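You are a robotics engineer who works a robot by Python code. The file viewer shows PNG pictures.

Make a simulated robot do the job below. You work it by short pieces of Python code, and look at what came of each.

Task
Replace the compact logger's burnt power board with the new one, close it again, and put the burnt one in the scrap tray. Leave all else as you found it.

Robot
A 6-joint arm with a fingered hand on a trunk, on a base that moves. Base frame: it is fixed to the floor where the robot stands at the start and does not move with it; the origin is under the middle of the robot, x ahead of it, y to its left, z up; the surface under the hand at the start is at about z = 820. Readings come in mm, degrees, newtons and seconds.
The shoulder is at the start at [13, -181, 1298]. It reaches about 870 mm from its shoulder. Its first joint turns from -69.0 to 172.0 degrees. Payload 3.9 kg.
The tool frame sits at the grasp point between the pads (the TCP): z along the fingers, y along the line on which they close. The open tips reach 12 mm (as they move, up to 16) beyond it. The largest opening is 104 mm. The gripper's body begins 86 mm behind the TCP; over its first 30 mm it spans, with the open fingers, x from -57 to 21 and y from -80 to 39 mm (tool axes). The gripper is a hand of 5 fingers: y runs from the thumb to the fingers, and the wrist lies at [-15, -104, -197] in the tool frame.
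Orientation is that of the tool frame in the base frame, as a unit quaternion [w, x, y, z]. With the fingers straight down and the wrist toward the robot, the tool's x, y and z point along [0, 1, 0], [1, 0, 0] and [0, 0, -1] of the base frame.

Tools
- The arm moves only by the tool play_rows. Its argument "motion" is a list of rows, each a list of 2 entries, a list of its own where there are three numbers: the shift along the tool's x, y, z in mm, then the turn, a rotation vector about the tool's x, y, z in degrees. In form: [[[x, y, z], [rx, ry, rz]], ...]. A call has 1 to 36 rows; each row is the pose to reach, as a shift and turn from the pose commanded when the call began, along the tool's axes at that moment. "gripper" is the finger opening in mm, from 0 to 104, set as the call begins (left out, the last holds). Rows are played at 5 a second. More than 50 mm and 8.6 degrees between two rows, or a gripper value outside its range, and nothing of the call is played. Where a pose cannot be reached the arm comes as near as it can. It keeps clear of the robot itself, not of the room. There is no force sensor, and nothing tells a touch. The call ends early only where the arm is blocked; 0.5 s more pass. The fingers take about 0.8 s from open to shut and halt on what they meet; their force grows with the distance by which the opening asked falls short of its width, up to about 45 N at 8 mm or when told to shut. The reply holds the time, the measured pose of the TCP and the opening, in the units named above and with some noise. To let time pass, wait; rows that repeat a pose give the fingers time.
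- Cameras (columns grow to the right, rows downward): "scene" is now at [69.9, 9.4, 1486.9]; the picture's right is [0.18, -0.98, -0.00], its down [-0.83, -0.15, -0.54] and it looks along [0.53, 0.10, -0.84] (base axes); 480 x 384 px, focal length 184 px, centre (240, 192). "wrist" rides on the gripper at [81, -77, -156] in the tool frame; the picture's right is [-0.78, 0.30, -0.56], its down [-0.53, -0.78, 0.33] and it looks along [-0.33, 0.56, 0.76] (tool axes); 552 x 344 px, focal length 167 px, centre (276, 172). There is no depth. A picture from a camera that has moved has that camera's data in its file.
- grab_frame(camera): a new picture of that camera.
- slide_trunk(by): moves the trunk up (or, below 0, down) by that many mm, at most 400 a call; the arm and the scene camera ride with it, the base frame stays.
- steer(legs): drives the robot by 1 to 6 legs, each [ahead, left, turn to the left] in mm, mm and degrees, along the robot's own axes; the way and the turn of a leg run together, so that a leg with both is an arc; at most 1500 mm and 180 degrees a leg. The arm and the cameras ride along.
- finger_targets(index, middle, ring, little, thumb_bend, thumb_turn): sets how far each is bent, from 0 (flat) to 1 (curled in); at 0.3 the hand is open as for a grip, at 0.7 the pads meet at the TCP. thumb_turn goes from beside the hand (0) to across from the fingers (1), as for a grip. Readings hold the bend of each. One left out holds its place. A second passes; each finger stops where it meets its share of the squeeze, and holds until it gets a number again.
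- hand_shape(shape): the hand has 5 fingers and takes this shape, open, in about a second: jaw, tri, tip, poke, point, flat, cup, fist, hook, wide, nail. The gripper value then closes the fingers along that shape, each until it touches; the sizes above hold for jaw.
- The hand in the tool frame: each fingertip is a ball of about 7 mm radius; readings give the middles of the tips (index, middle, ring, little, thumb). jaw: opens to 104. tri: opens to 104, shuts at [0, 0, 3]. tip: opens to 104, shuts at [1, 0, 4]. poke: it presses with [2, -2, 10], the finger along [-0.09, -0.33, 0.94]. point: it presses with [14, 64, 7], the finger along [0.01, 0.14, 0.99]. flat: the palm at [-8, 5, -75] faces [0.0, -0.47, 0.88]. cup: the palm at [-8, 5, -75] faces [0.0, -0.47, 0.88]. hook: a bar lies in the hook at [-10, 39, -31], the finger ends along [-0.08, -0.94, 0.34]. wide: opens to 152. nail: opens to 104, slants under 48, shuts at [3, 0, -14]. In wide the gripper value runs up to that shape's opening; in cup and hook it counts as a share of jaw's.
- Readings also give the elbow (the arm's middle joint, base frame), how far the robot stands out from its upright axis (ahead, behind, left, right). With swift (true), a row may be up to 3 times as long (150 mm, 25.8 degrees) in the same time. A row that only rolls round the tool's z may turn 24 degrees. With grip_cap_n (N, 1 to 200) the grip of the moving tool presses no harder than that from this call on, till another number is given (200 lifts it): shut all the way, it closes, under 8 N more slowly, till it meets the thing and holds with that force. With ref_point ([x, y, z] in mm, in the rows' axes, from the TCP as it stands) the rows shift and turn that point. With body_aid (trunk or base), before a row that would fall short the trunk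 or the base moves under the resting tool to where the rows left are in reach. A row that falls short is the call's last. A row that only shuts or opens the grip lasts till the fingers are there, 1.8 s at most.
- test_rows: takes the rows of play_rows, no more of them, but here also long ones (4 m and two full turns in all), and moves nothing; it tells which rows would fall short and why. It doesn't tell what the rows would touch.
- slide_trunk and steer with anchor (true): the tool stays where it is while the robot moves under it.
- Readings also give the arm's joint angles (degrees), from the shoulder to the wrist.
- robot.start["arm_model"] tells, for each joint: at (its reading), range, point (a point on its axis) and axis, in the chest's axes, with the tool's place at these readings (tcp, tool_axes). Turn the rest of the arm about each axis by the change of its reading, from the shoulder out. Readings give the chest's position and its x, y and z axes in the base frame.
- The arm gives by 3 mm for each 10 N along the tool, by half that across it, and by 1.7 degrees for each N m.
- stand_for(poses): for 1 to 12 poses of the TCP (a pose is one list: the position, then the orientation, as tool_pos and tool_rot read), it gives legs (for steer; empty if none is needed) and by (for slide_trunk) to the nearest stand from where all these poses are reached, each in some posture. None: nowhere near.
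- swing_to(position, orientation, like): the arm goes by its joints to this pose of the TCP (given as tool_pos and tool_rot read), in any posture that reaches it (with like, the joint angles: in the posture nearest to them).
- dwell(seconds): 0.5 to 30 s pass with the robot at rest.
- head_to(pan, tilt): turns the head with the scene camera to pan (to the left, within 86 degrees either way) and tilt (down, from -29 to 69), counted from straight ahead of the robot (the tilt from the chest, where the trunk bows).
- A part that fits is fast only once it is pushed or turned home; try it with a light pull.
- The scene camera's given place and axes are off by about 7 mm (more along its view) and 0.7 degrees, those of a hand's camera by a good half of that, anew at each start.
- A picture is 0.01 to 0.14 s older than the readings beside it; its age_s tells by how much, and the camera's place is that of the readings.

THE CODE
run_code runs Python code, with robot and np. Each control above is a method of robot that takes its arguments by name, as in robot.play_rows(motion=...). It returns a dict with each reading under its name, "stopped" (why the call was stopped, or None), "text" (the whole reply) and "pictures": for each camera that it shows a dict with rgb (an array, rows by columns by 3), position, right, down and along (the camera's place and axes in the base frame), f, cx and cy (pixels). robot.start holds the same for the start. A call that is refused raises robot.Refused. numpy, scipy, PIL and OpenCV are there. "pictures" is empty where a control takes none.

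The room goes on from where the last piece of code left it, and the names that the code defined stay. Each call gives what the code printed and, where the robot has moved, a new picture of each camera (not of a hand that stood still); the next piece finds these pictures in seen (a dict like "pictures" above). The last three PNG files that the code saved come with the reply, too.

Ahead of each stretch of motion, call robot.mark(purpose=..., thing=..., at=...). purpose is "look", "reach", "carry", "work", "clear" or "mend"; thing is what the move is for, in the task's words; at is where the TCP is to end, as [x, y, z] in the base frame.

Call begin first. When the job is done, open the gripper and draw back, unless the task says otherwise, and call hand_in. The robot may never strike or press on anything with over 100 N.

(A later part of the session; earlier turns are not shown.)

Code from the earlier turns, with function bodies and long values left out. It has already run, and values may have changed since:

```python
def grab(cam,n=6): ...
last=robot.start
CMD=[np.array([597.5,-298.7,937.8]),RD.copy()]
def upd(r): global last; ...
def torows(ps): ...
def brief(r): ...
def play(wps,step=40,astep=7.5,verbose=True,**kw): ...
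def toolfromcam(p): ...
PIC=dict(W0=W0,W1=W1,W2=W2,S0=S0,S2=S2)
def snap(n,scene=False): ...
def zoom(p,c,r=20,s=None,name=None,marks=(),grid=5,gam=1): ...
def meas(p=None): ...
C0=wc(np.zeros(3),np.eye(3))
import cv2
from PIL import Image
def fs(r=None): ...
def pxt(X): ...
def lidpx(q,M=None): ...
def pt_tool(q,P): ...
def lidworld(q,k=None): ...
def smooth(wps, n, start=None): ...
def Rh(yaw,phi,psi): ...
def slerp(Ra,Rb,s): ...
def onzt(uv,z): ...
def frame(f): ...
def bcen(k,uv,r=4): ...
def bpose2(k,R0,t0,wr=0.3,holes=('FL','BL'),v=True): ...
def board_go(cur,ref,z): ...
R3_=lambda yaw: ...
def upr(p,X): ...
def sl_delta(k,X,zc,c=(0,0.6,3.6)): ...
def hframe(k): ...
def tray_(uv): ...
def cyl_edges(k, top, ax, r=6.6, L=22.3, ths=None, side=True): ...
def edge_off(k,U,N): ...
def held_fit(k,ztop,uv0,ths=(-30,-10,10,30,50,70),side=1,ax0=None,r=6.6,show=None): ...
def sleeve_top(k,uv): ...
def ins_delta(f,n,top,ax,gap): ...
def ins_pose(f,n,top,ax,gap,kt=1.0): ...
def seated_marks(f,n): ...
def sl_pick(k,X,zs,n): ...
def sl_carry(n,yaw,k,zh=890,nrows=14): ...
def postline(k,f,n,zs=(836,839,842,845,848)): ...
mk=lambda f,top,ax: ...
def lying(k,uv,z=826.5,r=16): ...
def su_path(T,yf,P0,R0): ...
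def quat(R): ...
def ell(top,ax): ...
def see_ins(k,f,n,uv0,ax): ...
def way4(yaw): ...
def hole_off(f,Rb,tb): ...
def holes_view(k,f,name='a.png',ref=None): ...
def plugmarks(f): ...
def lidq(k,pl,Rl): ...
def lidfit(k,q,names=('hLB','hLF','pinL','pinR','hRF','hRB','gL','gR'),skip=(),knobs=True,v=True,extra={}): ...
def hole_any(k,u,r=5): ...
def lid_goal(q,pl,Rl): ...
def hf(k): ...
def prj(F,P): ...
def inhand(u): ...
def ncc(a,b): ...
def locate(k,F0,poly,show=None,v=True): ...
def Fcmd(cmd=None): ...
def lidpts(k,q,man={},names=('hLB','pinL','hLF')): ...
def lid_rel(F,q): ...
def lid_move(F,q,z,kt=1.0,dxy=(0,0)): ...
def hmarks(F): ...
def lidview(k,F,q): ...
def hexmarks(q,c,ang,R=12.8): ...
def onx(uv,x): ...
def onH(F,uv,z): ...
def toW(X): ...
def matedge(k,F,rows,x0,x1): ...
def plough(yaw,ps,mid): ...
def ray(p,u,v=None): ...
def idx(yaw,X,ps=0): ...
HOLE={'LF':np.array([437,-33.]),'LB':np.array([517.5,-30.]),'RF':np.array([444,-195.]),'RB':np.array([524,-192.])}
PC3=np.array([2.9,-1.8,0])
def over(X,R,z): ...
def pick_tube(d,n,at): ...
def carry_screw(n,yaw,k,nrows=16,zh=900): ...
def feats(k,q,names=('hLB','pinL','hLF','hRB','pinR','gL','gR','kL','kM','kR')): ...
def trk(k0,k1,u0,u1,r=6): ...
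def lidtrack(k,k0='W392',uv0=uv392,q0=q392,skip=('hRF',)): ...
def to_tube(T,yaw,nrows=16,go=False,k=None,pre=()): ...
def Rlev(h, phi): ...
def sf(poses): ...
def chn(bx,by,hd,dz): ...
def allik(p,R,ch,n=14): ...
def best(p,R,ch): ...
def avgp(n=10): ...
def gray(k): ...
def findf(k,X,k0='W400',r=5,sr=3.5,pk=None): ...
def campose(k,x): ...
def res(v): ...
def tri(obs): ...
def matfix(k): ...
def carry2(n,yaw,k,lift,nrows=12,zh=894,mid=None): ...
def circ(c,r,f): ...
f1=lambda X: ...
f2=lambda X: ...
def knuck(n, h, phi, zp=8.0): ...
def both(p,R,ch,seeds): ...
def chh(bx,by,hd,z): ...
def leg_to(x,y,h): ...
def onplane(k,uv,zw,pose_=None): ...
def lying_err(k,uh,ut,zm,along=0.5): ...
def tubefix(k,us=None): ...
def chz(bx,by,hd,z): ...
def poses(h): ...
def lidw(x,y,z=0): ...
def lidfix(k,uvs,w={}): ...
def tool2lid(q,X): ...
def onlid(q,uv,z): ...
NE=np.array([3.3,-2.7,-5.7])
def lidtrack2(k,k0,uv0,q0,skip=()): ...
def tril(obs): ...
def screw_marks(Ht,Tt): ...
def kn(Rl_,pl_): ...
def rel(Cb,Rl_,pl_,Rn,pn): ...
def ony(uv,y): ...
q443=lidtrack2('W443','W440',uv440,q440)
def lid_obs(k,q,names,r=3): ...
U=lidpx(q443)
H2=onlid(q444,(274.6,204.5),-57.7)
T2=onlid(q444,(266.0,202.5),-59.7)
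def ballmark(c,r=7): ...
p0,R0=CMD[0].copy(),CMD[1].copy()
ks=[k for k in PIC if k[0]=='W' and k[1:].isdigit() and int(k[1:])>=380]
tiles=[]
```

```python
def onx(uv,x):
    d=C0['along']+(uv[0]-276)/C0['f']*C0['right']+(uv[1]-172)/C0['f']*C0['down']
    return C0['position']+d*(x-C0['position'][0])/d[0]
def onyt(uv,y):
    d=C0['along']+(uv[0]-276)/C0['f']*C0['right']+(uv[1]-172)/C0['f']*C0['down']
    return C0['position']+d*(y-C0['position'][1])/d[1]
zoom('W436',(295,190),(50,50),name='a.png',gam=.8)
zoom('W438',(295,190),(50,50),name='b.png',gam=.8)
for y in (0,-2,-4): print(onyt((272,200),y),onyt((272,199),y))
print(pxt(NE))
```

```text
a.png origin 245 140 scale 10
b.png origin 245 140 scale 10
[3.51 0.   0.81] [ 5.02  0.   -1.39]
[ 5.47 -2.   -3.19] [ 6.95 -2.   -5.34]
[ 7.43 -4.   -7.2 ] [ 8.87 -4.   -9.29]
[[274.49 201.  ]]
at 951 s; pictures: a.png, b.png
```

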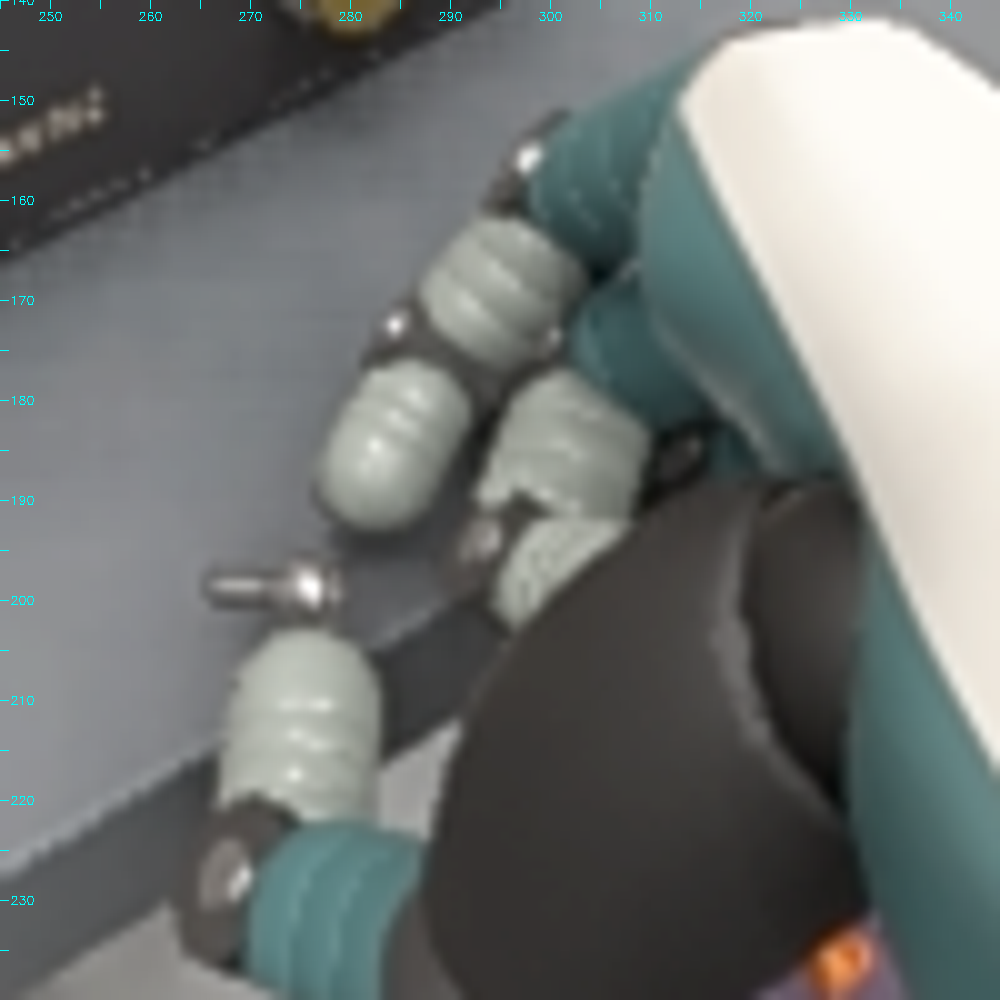

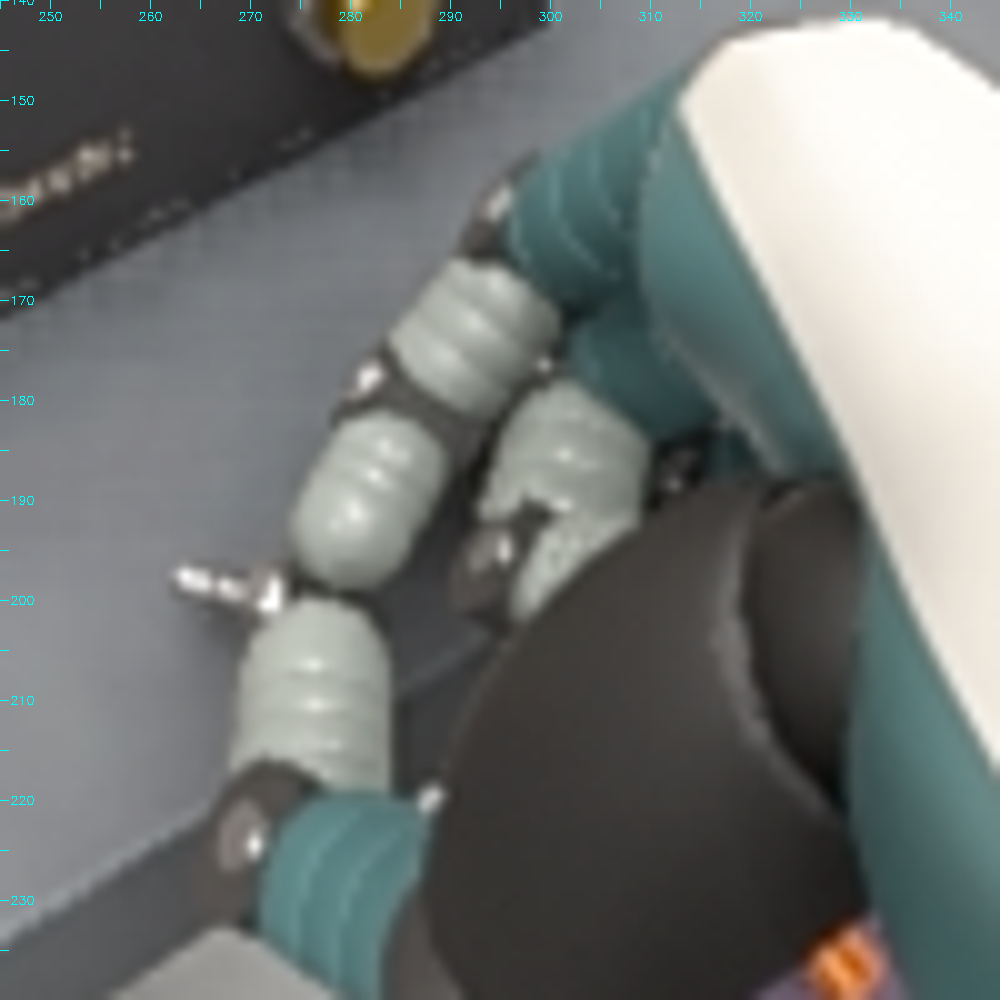

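```python
for nm,uv,x in (('ball',(282,187.5),4.5),('DIP',(289,176),6),('PIP',(301,161),8),('MCP',(328,156),10),('Tball',(274.7,209),1.5),('TIP',(273,227),2)):
    print(nm,onx(uv,x).round(1),onx(uv,x+3).round(1))
for nm,uv,x in (('ball',(279.5,193.5),4.5),('Tball',(276,206),1.5)):
    print(nm,onx(uv,x).round(1),onx(uv,x+3).round(1))
# brass connector position
o=[(q443,(277.3,164.3))]
uvc=(277.2,164.2)
oo=tool2lid(q443,C0['position']); dd=tool2lid(q443,onzt(uvc,0))-oo
for xx in (-72,-76,-80): print(oo+dd*(xx-oo[0])/dd[0])
uvc=(273.3,161.0); dd=tool2lid(q443,onzt(uvc,0))-oo; print('base',oo+dd*(-66-oo[0])/dd[0])
```

```text
ball [  4.5  12.3 -14.9] [  7.5   8.7 -20.5]
DIP [  6.   23.9 -24.9] [  9.   19.9 -30.3]
PIP [  8.   35.8 -43.6] [ 11.   31.1 -48.4]
MCP [ 10.   18.8 -84.9] [ 13.   14.7 -88.1]
Tball [  1.5 -12.5  -8.9] [  4.5 -15.  -14.6]
TIP [  2.  -34.  -18.4] [  5.  -35.8 -23.7]
ball [  4.5   4.5 -13.7] [  7.5   1.2 -19.4]
Tball [ 1.5 -8.9 -9.6] [  4.5 -11.6 -15.2]
[-72.   -52.34 -38.91]
[-76.   -49.64 -33.65]
[-80.   -46.93 -28.38]
base [-66.   -51.54 -35.4 ]
at 951 s; pictures: none, as the robot has not moved
```

```python
p0,R0=CMD[0].copy(),CMD[1].copy()
R1=Rh(26-90,14,0); tg=np.array([362,-130,864.])
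w=smooth([(p0+[-4,-2,8],slerp(R0,R1,.15)),(tg,R1)],8)
t=robot.test_rows(motion=torows([(a,b) for a,b,_ in w]+[(np.array([382,-121,813.]),R1),(np.array([392,-116,830.]),Rh(-64,0,0))]))['text']; print(t)
ch=chz(-110,206.6,0,1245)
print(last['joint angles'])
```

```text
every row is in reach
fingertips at the last pose, as now bent (base frame): [[395.0, -117.0, 827.0], [383.0, -116.0, 880.0], [367.0, -120.0, 888.0], [357.0, -124.0, 894.0], [389.0, -111.0, 827.0]]
[-4.3, 16.6, 0.0, 107.8, -4.0, -52.0, 87.3]
at 953 s; pictures: scene, wrist
```

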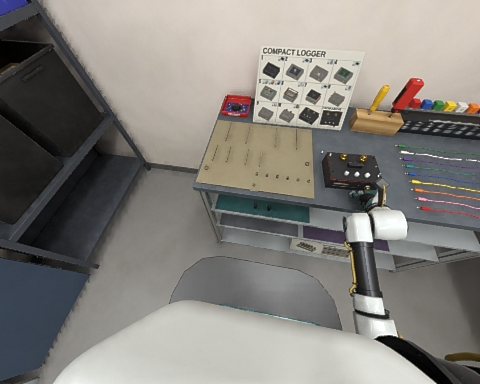

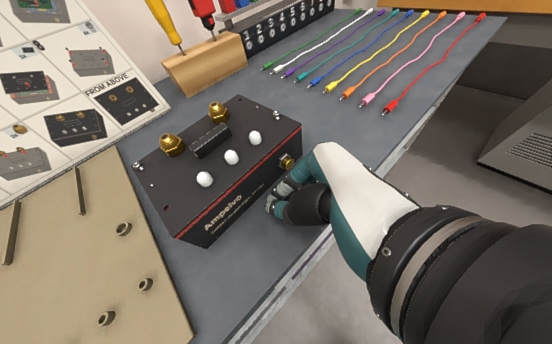

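```python
robot.mark(purpose="mend", thing="screw", at=tg.tolist())
play(w,astep=8.4,grip_cap_n=200); 
r=upd(robot.hand_shape(shape='nail')); fs(); snap('448')
q448=lidtrack2('W448','W443',{n:U[n] for n in U if n[0]!='c'},q443); lidworld(q448,'W448')
zoom('W448',(262,200),(40,30),name='a.png',gam=.8,marks=screw_marks(pt_tool(q448,H2),pt_tool(q448,T2)))
```

```text
t 955.1 stop None pos [ 360.9 -130.   864.8] err [-1.1  0.   0.8] rerr [ 0.2  0.1 -0.1] w 0.0 q [10.3, 7.0, 0.0, 107.2, -20.7, -87.6, 65.1]
t 956.0 p [360.9, -130.0, 864.9] w 97.4 bend [0.34, 0.93, 0.95, 0.96, 0.32, 0.97] I [ 0.3 52.5  3.5] M [ -9.2  -4.4 -48.5] T [ -0.4 -56.6   1.3]
W448 {'pinR': 0.2, 'kM': 0.1, 'kR': 0.5, 'pinRt': 0.2} rot [-0.   0.1  0.1]
  lid world [ 475.9 -114.8  879.4] [0. 0. 3.] corner z {'cLF': 879.5, 'cRF': 879.4, 'cLB': 879.5, 'cRB': 879.4}
a.png origin 222 170 scale 16
at 956 s; pictures: scene, wrist, a.png
```

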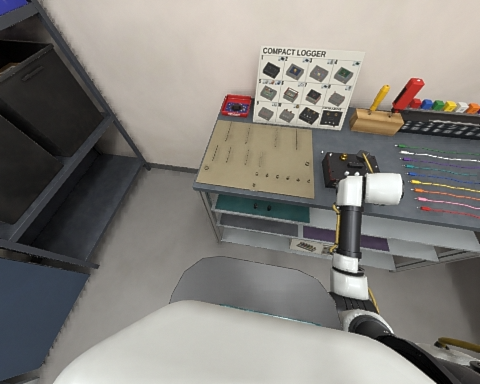

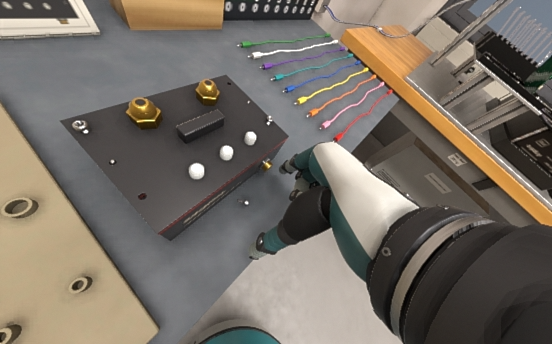

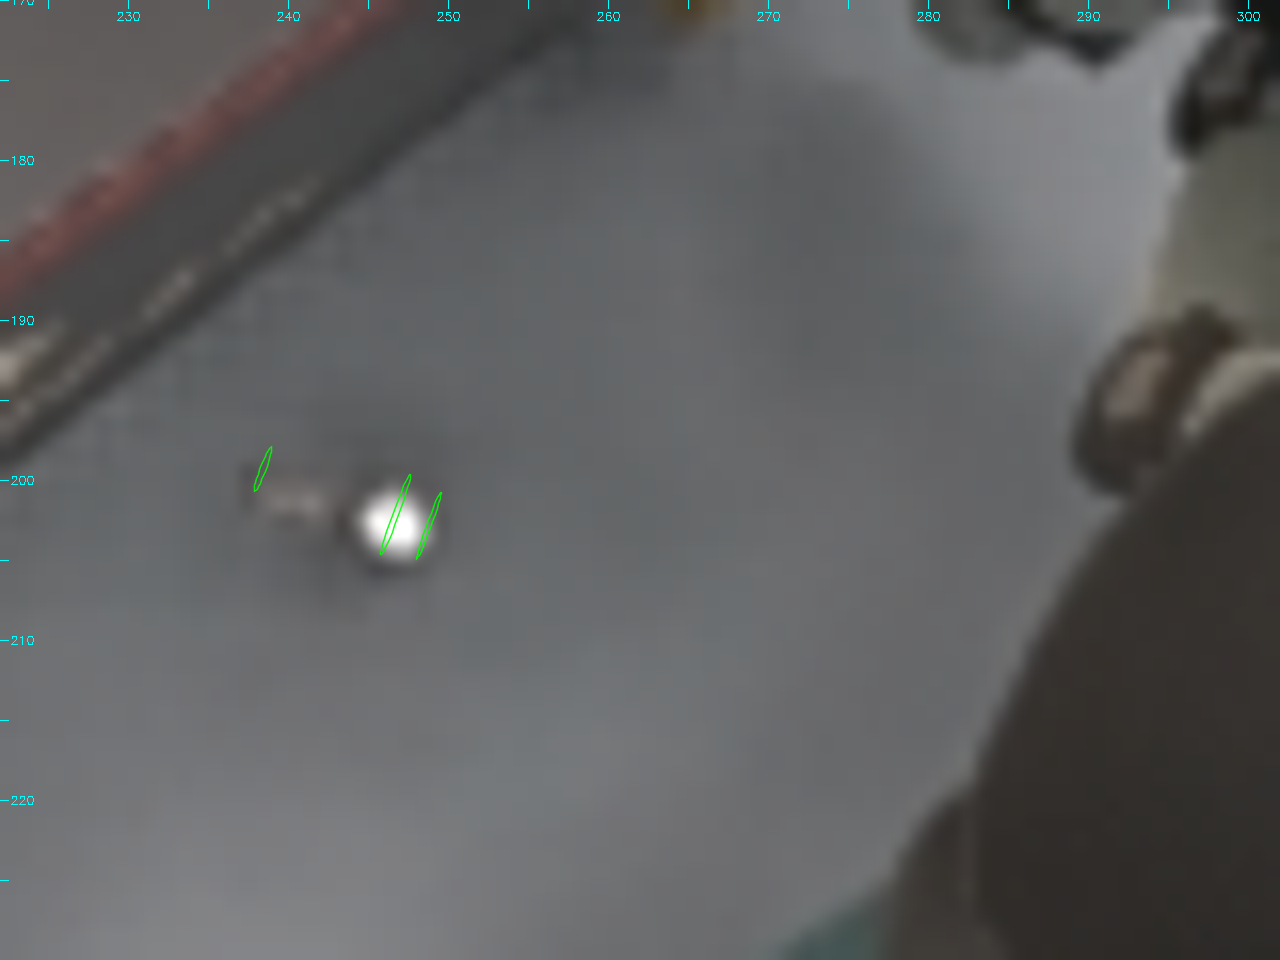

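```python
U8=lidpx(q448)
tiles=[]
for n in ('hLF','hRB','pinLt','pinRt','sLB','sRF','gL','gR','kL','kM','kR','cLF'):
    c=U8[n]; im=zoom('W448',c,10,s=16,marks=[c],gam=.7,grid=0); x0,y0=int(round(c[0]-10)),int(round(c[1]-10)); cv2.putText(im,f'{n} {c[0]:.1f},{c[1]:.1f}',(2,14),0,.55,(255,255,0),1); tiles.append(im)
Image.fromarray(np.vstack([np.hstack(tiles[i:i+4]) for i in range(0,12,4)])).save('a.png')
zoom('W448',(244,202),(10,8),name='b.png',gam=.6)
```

```text
b.png origin 234 194 scale 62
at 956 s; pictures: a.png, b.png
```

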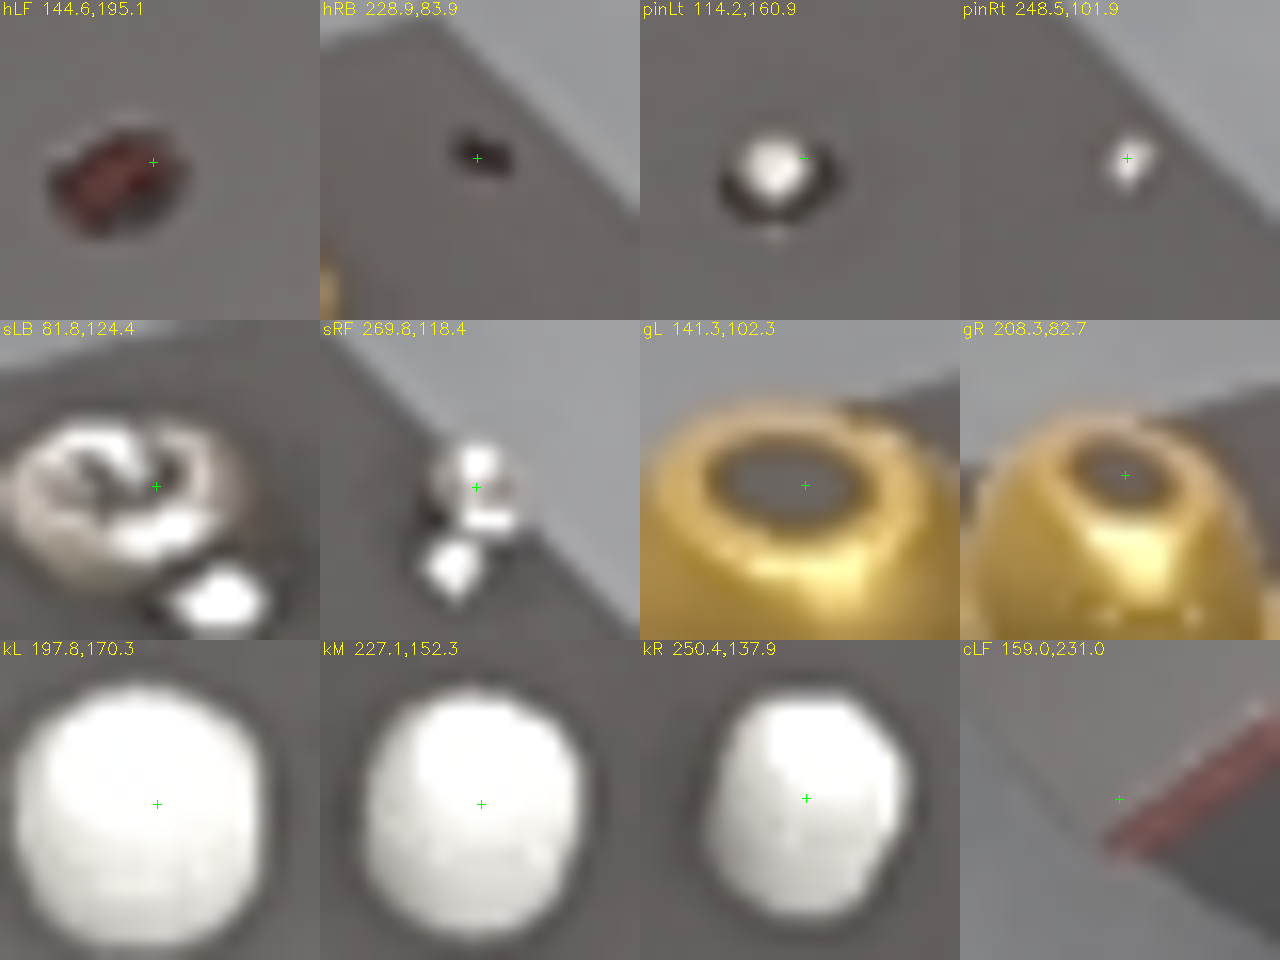

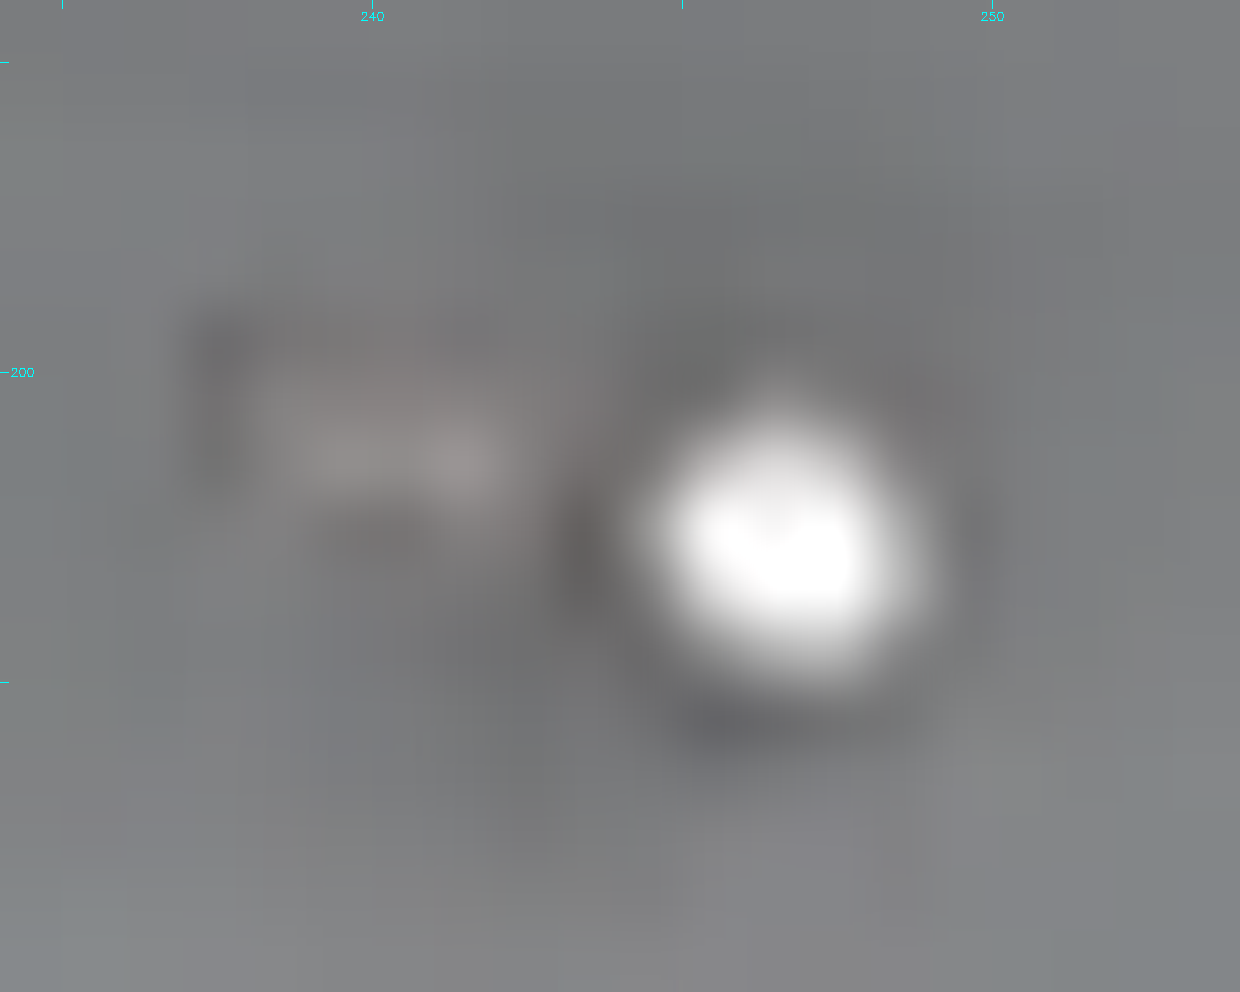

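```python
off={'hLF':(-2.2,1.3),'hRB':(.35,-.1),'pinLt':(-1.75,.75),'pinRt':(.1,.2),'sLB':(-1.9,.5),'sRF':(0,0),'gL':(-.95,-.1),'gR':(-.1,.1),'kL':(-1.2,.7),'kM':(-.55,.55),'kR':(0,.3)}
uv448={n:U8[n]+off[n] for n in off}
q448=lidfix('W448',uv448); lidworld(q448,'W448')
H3=onlid(q448,(246.5,202.7),-57.7); T3=onlid(q448,(237.3,200.4),-59.7); hd=np.degrees(np.arctan2(*(T3-H3)[1::-1])); print(H3,T3,np.linalg.norm(T3-H3),hd)
Hs=onlid(q448,(246.5,202.7),-56.2); Ht=pt_tool(q448,Hs)
pm,Rm=meas(PIC['W448']); Hw=pm+Rm@Ht; print('head world',Hw,'meas',pm,'CMD',CMD[0])
```

```text
W448 {'hLF': 0.4, 'hRB': 0.2, 'pinLt': 0.1, 'pinRt': 0.1, 'sLB': 0.2, 'sRF': 0.4, 'gL': 0.4, 'gR': 0.2, 'kL': 0.3, 'kM': 0.2, 'kR': 0.2} rot [-0.2 -0.1 -0.2]
  lid world [ 474.9 -113.5  880.6] [-0.2  0.1  2.7] corner z {'cLF': 880.5, 'cRF': 881.0, 'cLB': 880.1, 'cRB': 880.7}
[-89.49  -0.95 -57.7 ] [-78.61   5.46 -59.7 ] 12.784252981869024 30.49478438240502
head world [ 384.98 -117.79  824.61] meas [ 361.15 -130.45  864.89] CMD [ 362. -130.  864.]
at 956 s; pictures: none, as the robot has not moved
```

```python
NM=np.array([4.4,-2.0,-14.5])
R1=Rh(-59,10,0); tg=Hw-R1@NM; tg[2]=819.5; print(tg)
p0,R0=CMD[0].copy(),CMD[1].copy()
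robot.mark(purpose="reach", thing="screw", at=tg.round(1).tolist())
w=[(p0+(tg-p0)*np.array([s,s,sz]),slerp(R0,R1,s),60) for s,sz in ((.03,.04),(.12,.15),(.35,.33),(.65,.53),(.9,.72),(1,.88),(1,.97),(1,1))]
t=robot.test_rows(motion=torows([(a,b) for a,b,_ in w]+[(tg-[0,0,7],R1)]))['text']; print(t.split('\n')[0])
def look(k,uvref=None,kref='W448',qref=None):
    snap(k); q=lidtrack2('W'+k,kref,uvref or uv448,q448 if qref is None else qref); lidworld(q,'W'+k)
    upd(robot.grab_frame(camera='wrist')); ft=np.array(last['fingertips'])
    print('  I',ft[0],'T',ft[4],'sep',np.linalg.norm(ft[0]-ft[4]).round(1),'lid',(tool2lid(q,ft[0])+[0,0,61.7]).round(1),(tool2lid(q,ft[4])+[0,0,61.7]).round(1))
    return q,ft
if t.startswith('every'):
    play(w,gripper=16); fs(); q449,ft=look('449')
    zoom('W449',(272,200),(20,18),name='a.png',gam=.8,marks=screw_marks(pt_tool(q449,H3),pt_tool(q449,T3))+[ballmark(ft[0]),ballmark(ft[4])])
```

```text
[ 384.46 -120.44  819.5 ]
every row is in reach
t 958.2 stop None pos [ 386.4 -116.9  822.4] err [1.9 3.5 2.9] rerr [-0.6 -0.5 -0.1] w 13.4 q [12.7, 3.7, 0.0, 96.3, -23.8, -79.3, 61.1]
t 958.2 p [386.4, -116.9, 822.4] w 13.4 bend [0.75, 0.94, 0.96, 0.97, 0.5, 1.0] I [  4.4   9.3 -14.8] M [ -8.6  -3.9 -48.9] T [  3.6 -15.3 -15. ]
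W449 {'hRB': 0.2, 'pinLt': 0.1, 'pinRt': 0.2, 'kL': 1.4, 'kM': 0.9, 'kR': 0.7} rot [-0.5  0.6  0.1]
  lid world [ 474.4 -111.9  881.6] [0.3 0.7 3.1] corner z {'cLF': 882.8, 'cRF': 882.0, 'cLB': 881.2, 'cRB': 880.3}
  I [  4.4   9.3 -14.8] T [  3.6 -15.3 -15. ] sep 24.6 lid [-82.2  -8.1  18.4] [-94.4  13.3  17.9]
a.png origin 252 182 scale 27
at 958 s; pictures: scene, wrist, a.png
```

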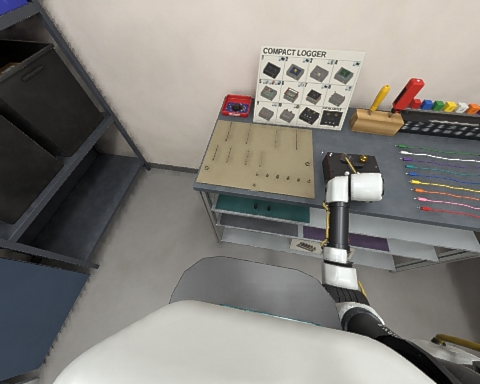

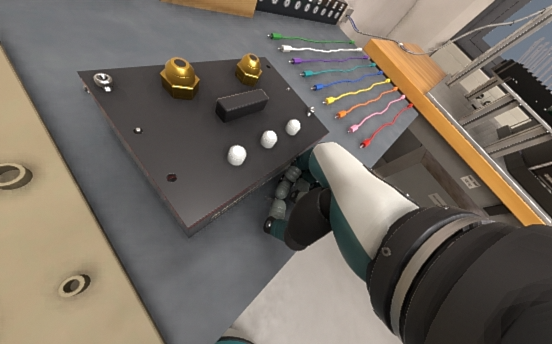

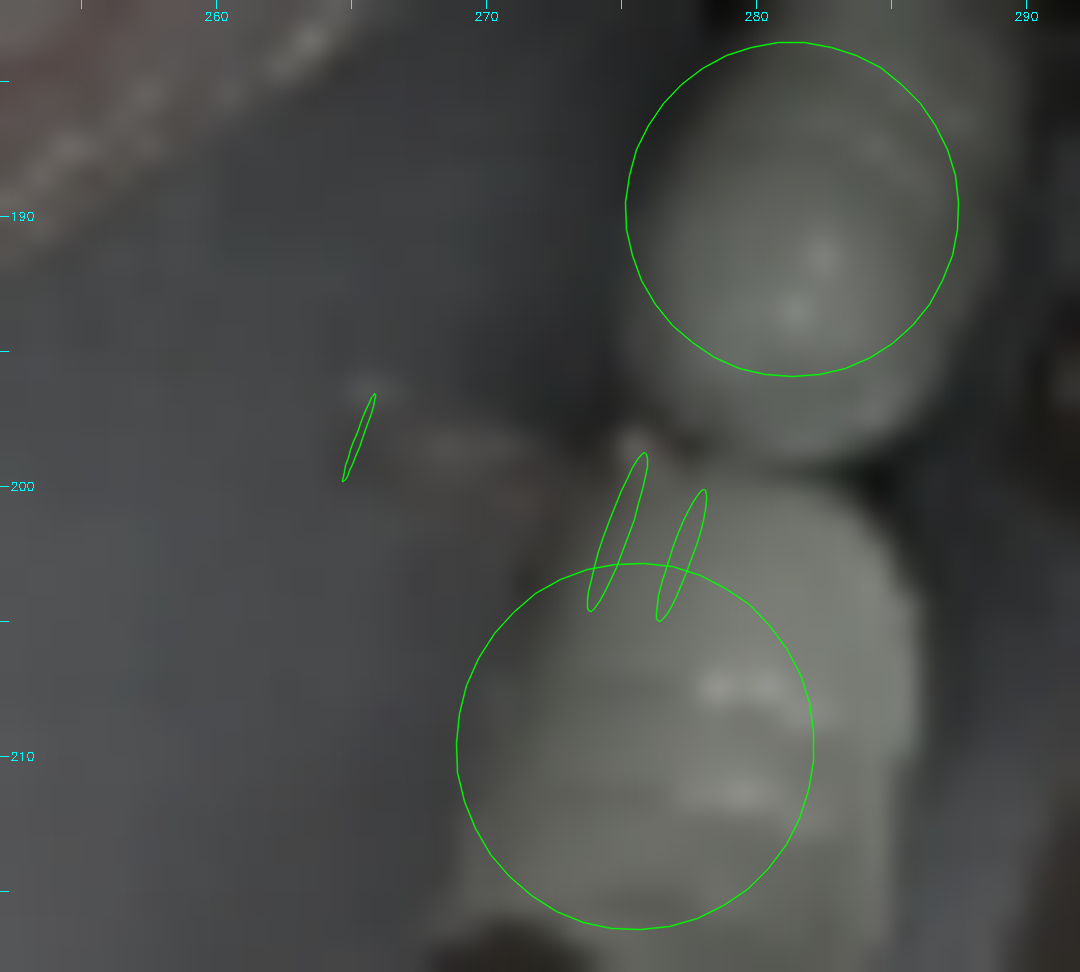

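```python
for i in range(2):
    r=upd(robot.grab_frame(camera='wrist')); print(r['text'][:300]); print(r['pictures']['wrist'].get('age_s'))
PIC['W450']=r['pictures']['wrist']; PIC['S450']=grab('scene'); fs()
print(toolfromcam(PIC['W450'])[0],CMD[0])
zoom('W450',(285,185),(50,45),name='a.png',gam=.6)
zoom('S450',(355,185),(40,35),name='b.png',gam=.7)
```

```text
taken
0.085
taken
0.085
t 958.2 p [386.4, -116.9, 822.4] w 13.4 bend [0.75, 0.94, 0.96, 0.97, 0.5, 1.0] I [  4.4   9.3 -14.8] M [ -8.6  -3.9 -48.9] T [  3.6 -15.3 -15. ]
[ 386.04 -117.26  823.84] [ 384.46 -120.44  819.5 ]
a.png origin 235 140 scale 11
b.png origin 315 150 scale 14
at 958 s; pictures: a.png, b.png
```

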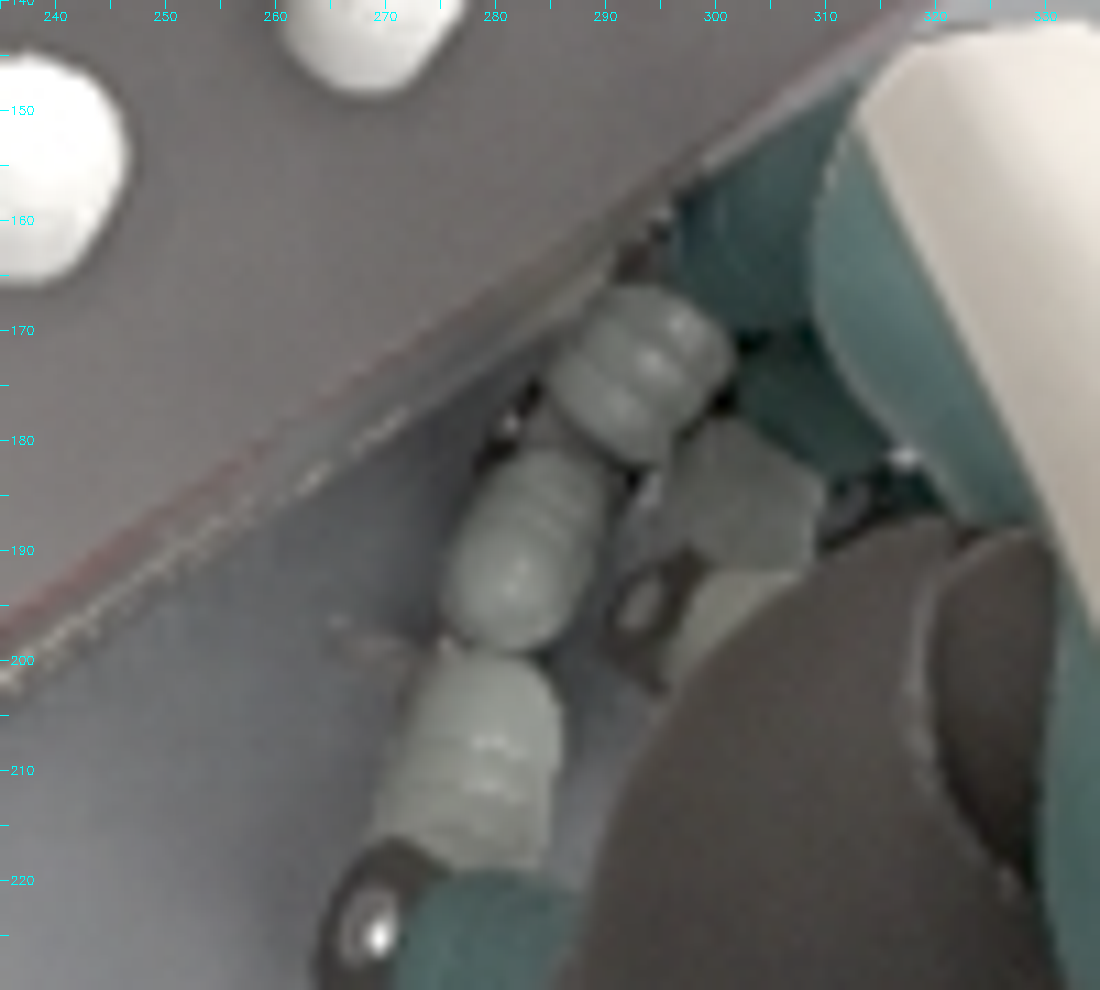

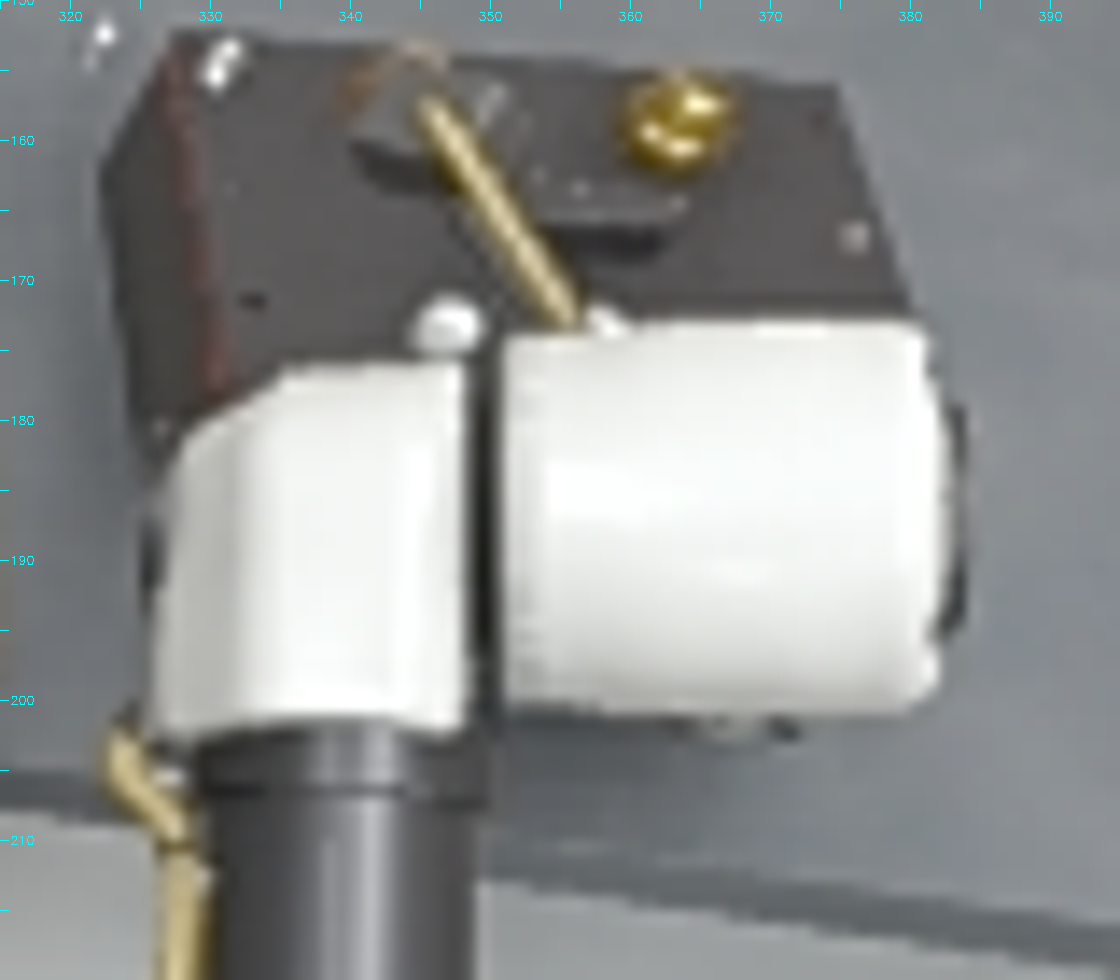

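```python
r=upd(robot.dwell(seconds=0.5)); brief(r); fs(); q451,ft=look('451')
zoom('W451',(272,200),(20,18),name='a.png',gam=.6,marks=screw_marks(pt_tool(q451,H3),pt_tool(q451,T3))+[ballmark(ft[0]),ballmark(ft[4])])
```

```text
t 958.8 stop None pos [ 385. -114.  822.] err [0.5 6.4 2.5] rerr [-0.7 -0.6  0.1] w 15.6 q [12.4, 3.5, 0.0, 96.3, -24.1, -78.9, 61.1]
t 958.8 p [385.0, -114.0, 822.0] w 15.6 bend [0.72, 0.93, 0.95, 0.96, 0.5, 1.0] I [  2.9  16.6 -12.8] M [ -9.5  -3.5 -47.2] T [  3.4 -16.  -14.9]
W451 {'hRB': 0.1, 'pinLt': 0.1, 'pinRt': 0.2, 'kL': 1.0, 'kM': 0.7, 'kR': 0.6} rot [-0.4  0.5  0.2]
  lid world [ 475.2 -112.8  881.2] [0.2 0.6 3.2] corner z {'cLF': 882.2, 'cRF': 881.6, 'cLB': 880.9, 'cRB': 880.2}
  I [  2.9  16.6 -12.8] T [  3.4 -16.  -14.9] sep 32.7 lid [-81.4 -10.2  15. ] [-96.6  18.6  16.3]
a.png origin 252 182 scale 27
at 959 s; pictures: scene, wrist, a.png
```

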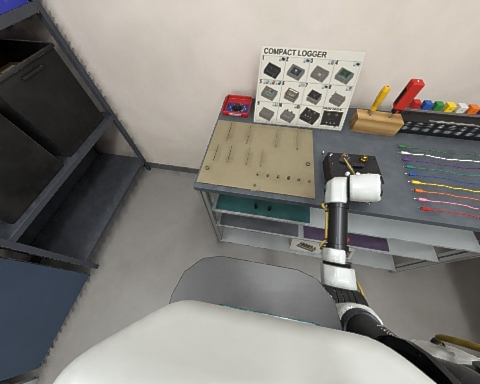

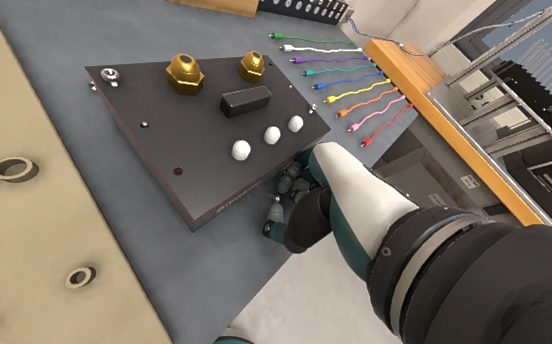

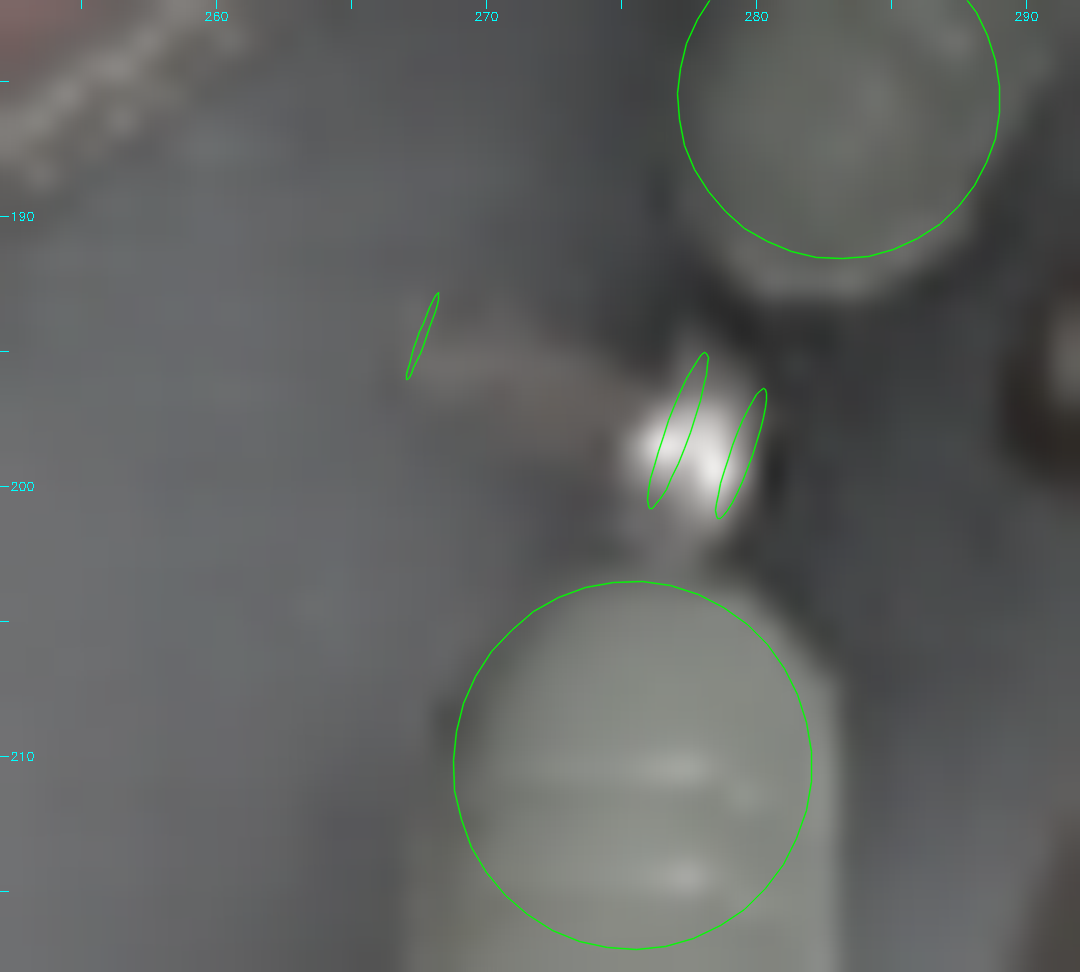

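```python
zoom('W448',(275,163),(25,20),name='a.png',gam=.6)
zoom('W451',(290,175),(35,30),name='b.png',gam=.5)
X,e=tril([(q443,(277.3,164.3)),(q448,(266.3,166.5))]); print(X,e,lidw(*X))
```

```text
a.png origin 250 143 scale 25
b.png origin 255 145 scale 16
[-71.05 -53.37 -40.15] [[0.1, -0.3], [-0.2, 0.2]] [ 407.65 -170.63  841.24]
at 959 s; pictures: a.png, b.png
```

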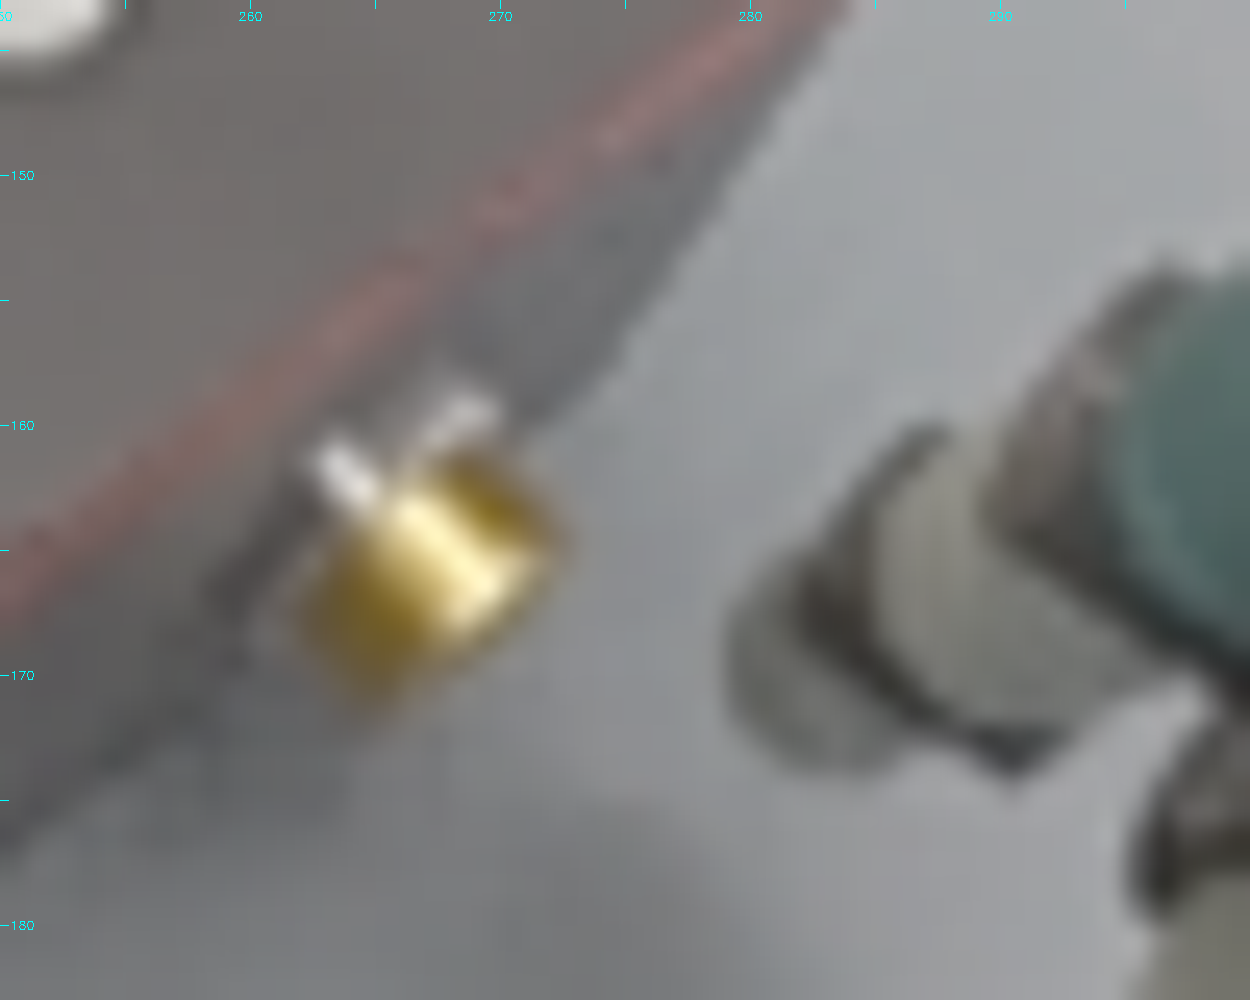

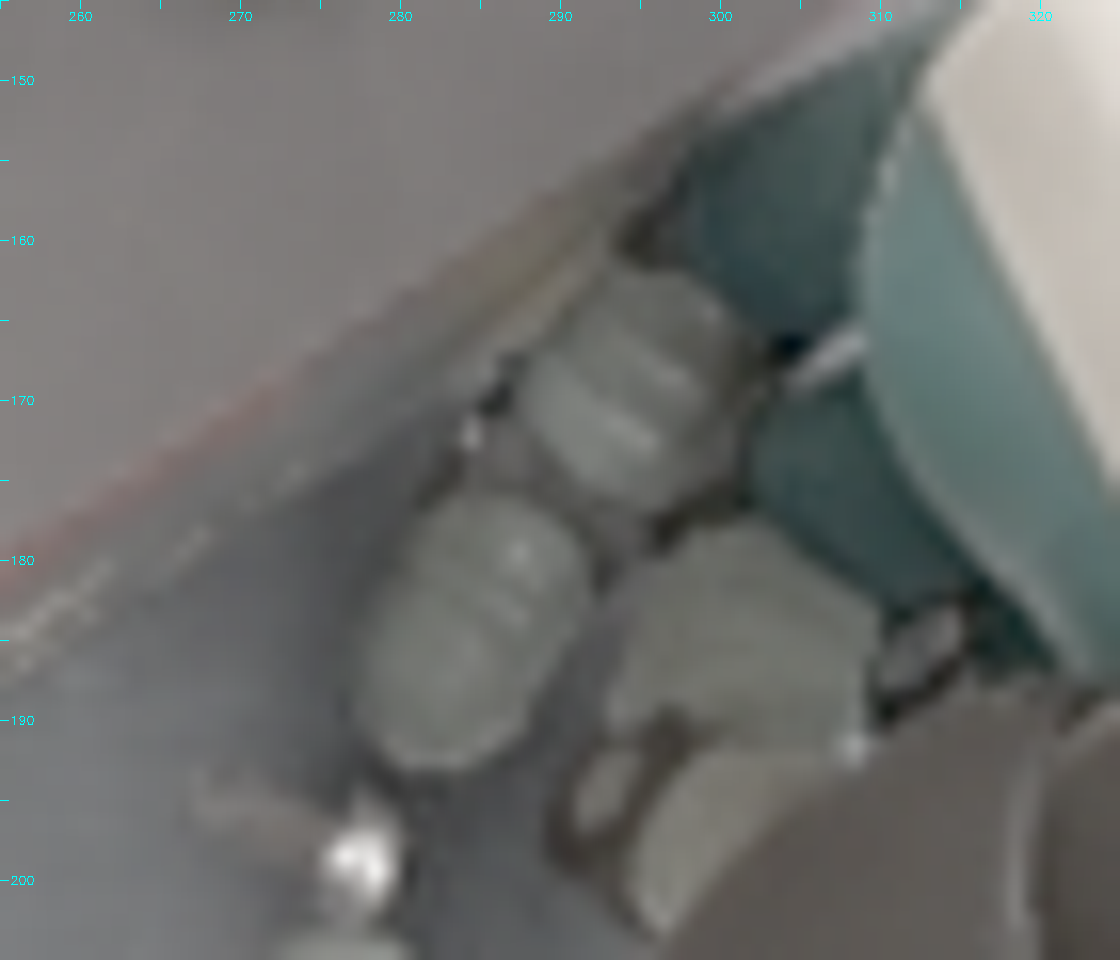

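```python
R1=Rh(25-90,17,0); tg=Hw-R1@NM; tg[2]=819.0; print(tg)
p0,R0=CMD[0].copy(),CMD[1].copy()
robot.mark(purpose="mend", thing="screw", at=tg.round(1).tolist())
w=[(p0+[-1.5,1.5,1.5],slerp(R0,R1,.35),60),((p0+tg)/2+[-1,1,1.5],slerp(R0,R1,.75),60),(tg+[0,0,.7],R1,60),(tg,R1,60)]
t=robot.test_rows(motion=torows([(a,b) for a,b,_ in w]+[(tg-[0,0,7],R1)]))['text']; print(t.split('\n')[0])
if t.startswith('every'):
    play(w,grip_cap_n=3); fs(); q452,ft=look('452')
    zoom('W452',(272,200),(20,18),name='a.png',gam=.6,marks=screw_marks(pt_tool(q452,H3),pt_tool(q452,T3))+[ballmark(ft[0]),ballmark(ft[4])])
```

```text
[ 385.86 -119.59  819.  ]
every row is in reach
t 960.0 stop None pos [ 389.9 -112.3  824.5] err [4.  7.3 5.5] rerr [-1.4 -0.4  1. ] w 17.1 q [10.6, 3.5, 0.0, 97.5, -24.7, -75.6, 69.5]
t 960.0 p [389.9, -112.3, 824.5] w 17.1 bend [0.72, 0.93, 0.95, 0.96, 0.5, 1.0] I [  2.9  16.6 -12.8] M [ -9.5  -3.5 -47.2] T [  3.4 -16.  -14.9]
W452 {'hRB': 0.1, 'pinLt': 0.1, 'pinRt': 0.2, 'sRF': 0.3, 'gL': 0.2, 'gR': 0.1, 'kL': 1.5, 'kM': 1.0, 'kR': 1.0} rot [-0.2  0.2  0.3]
  lid world [ 475.  -112.7  881.5] [-0.   0.3  3.3] corner z {'cLF': 881.7, 'cRF': 881.8, 'cLB': 881.1, 'cRB': 881.2}
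  I [  2.9  16.6 -12.8] T [  3.4 -16.  -14.9] sep 32.7 lid [-79.3 -10.3  19. ] [-92.   19.8  20.3]
a.png origin 252 182 scale 27
at 960 s; pictures: scene, wrist, a.png
```

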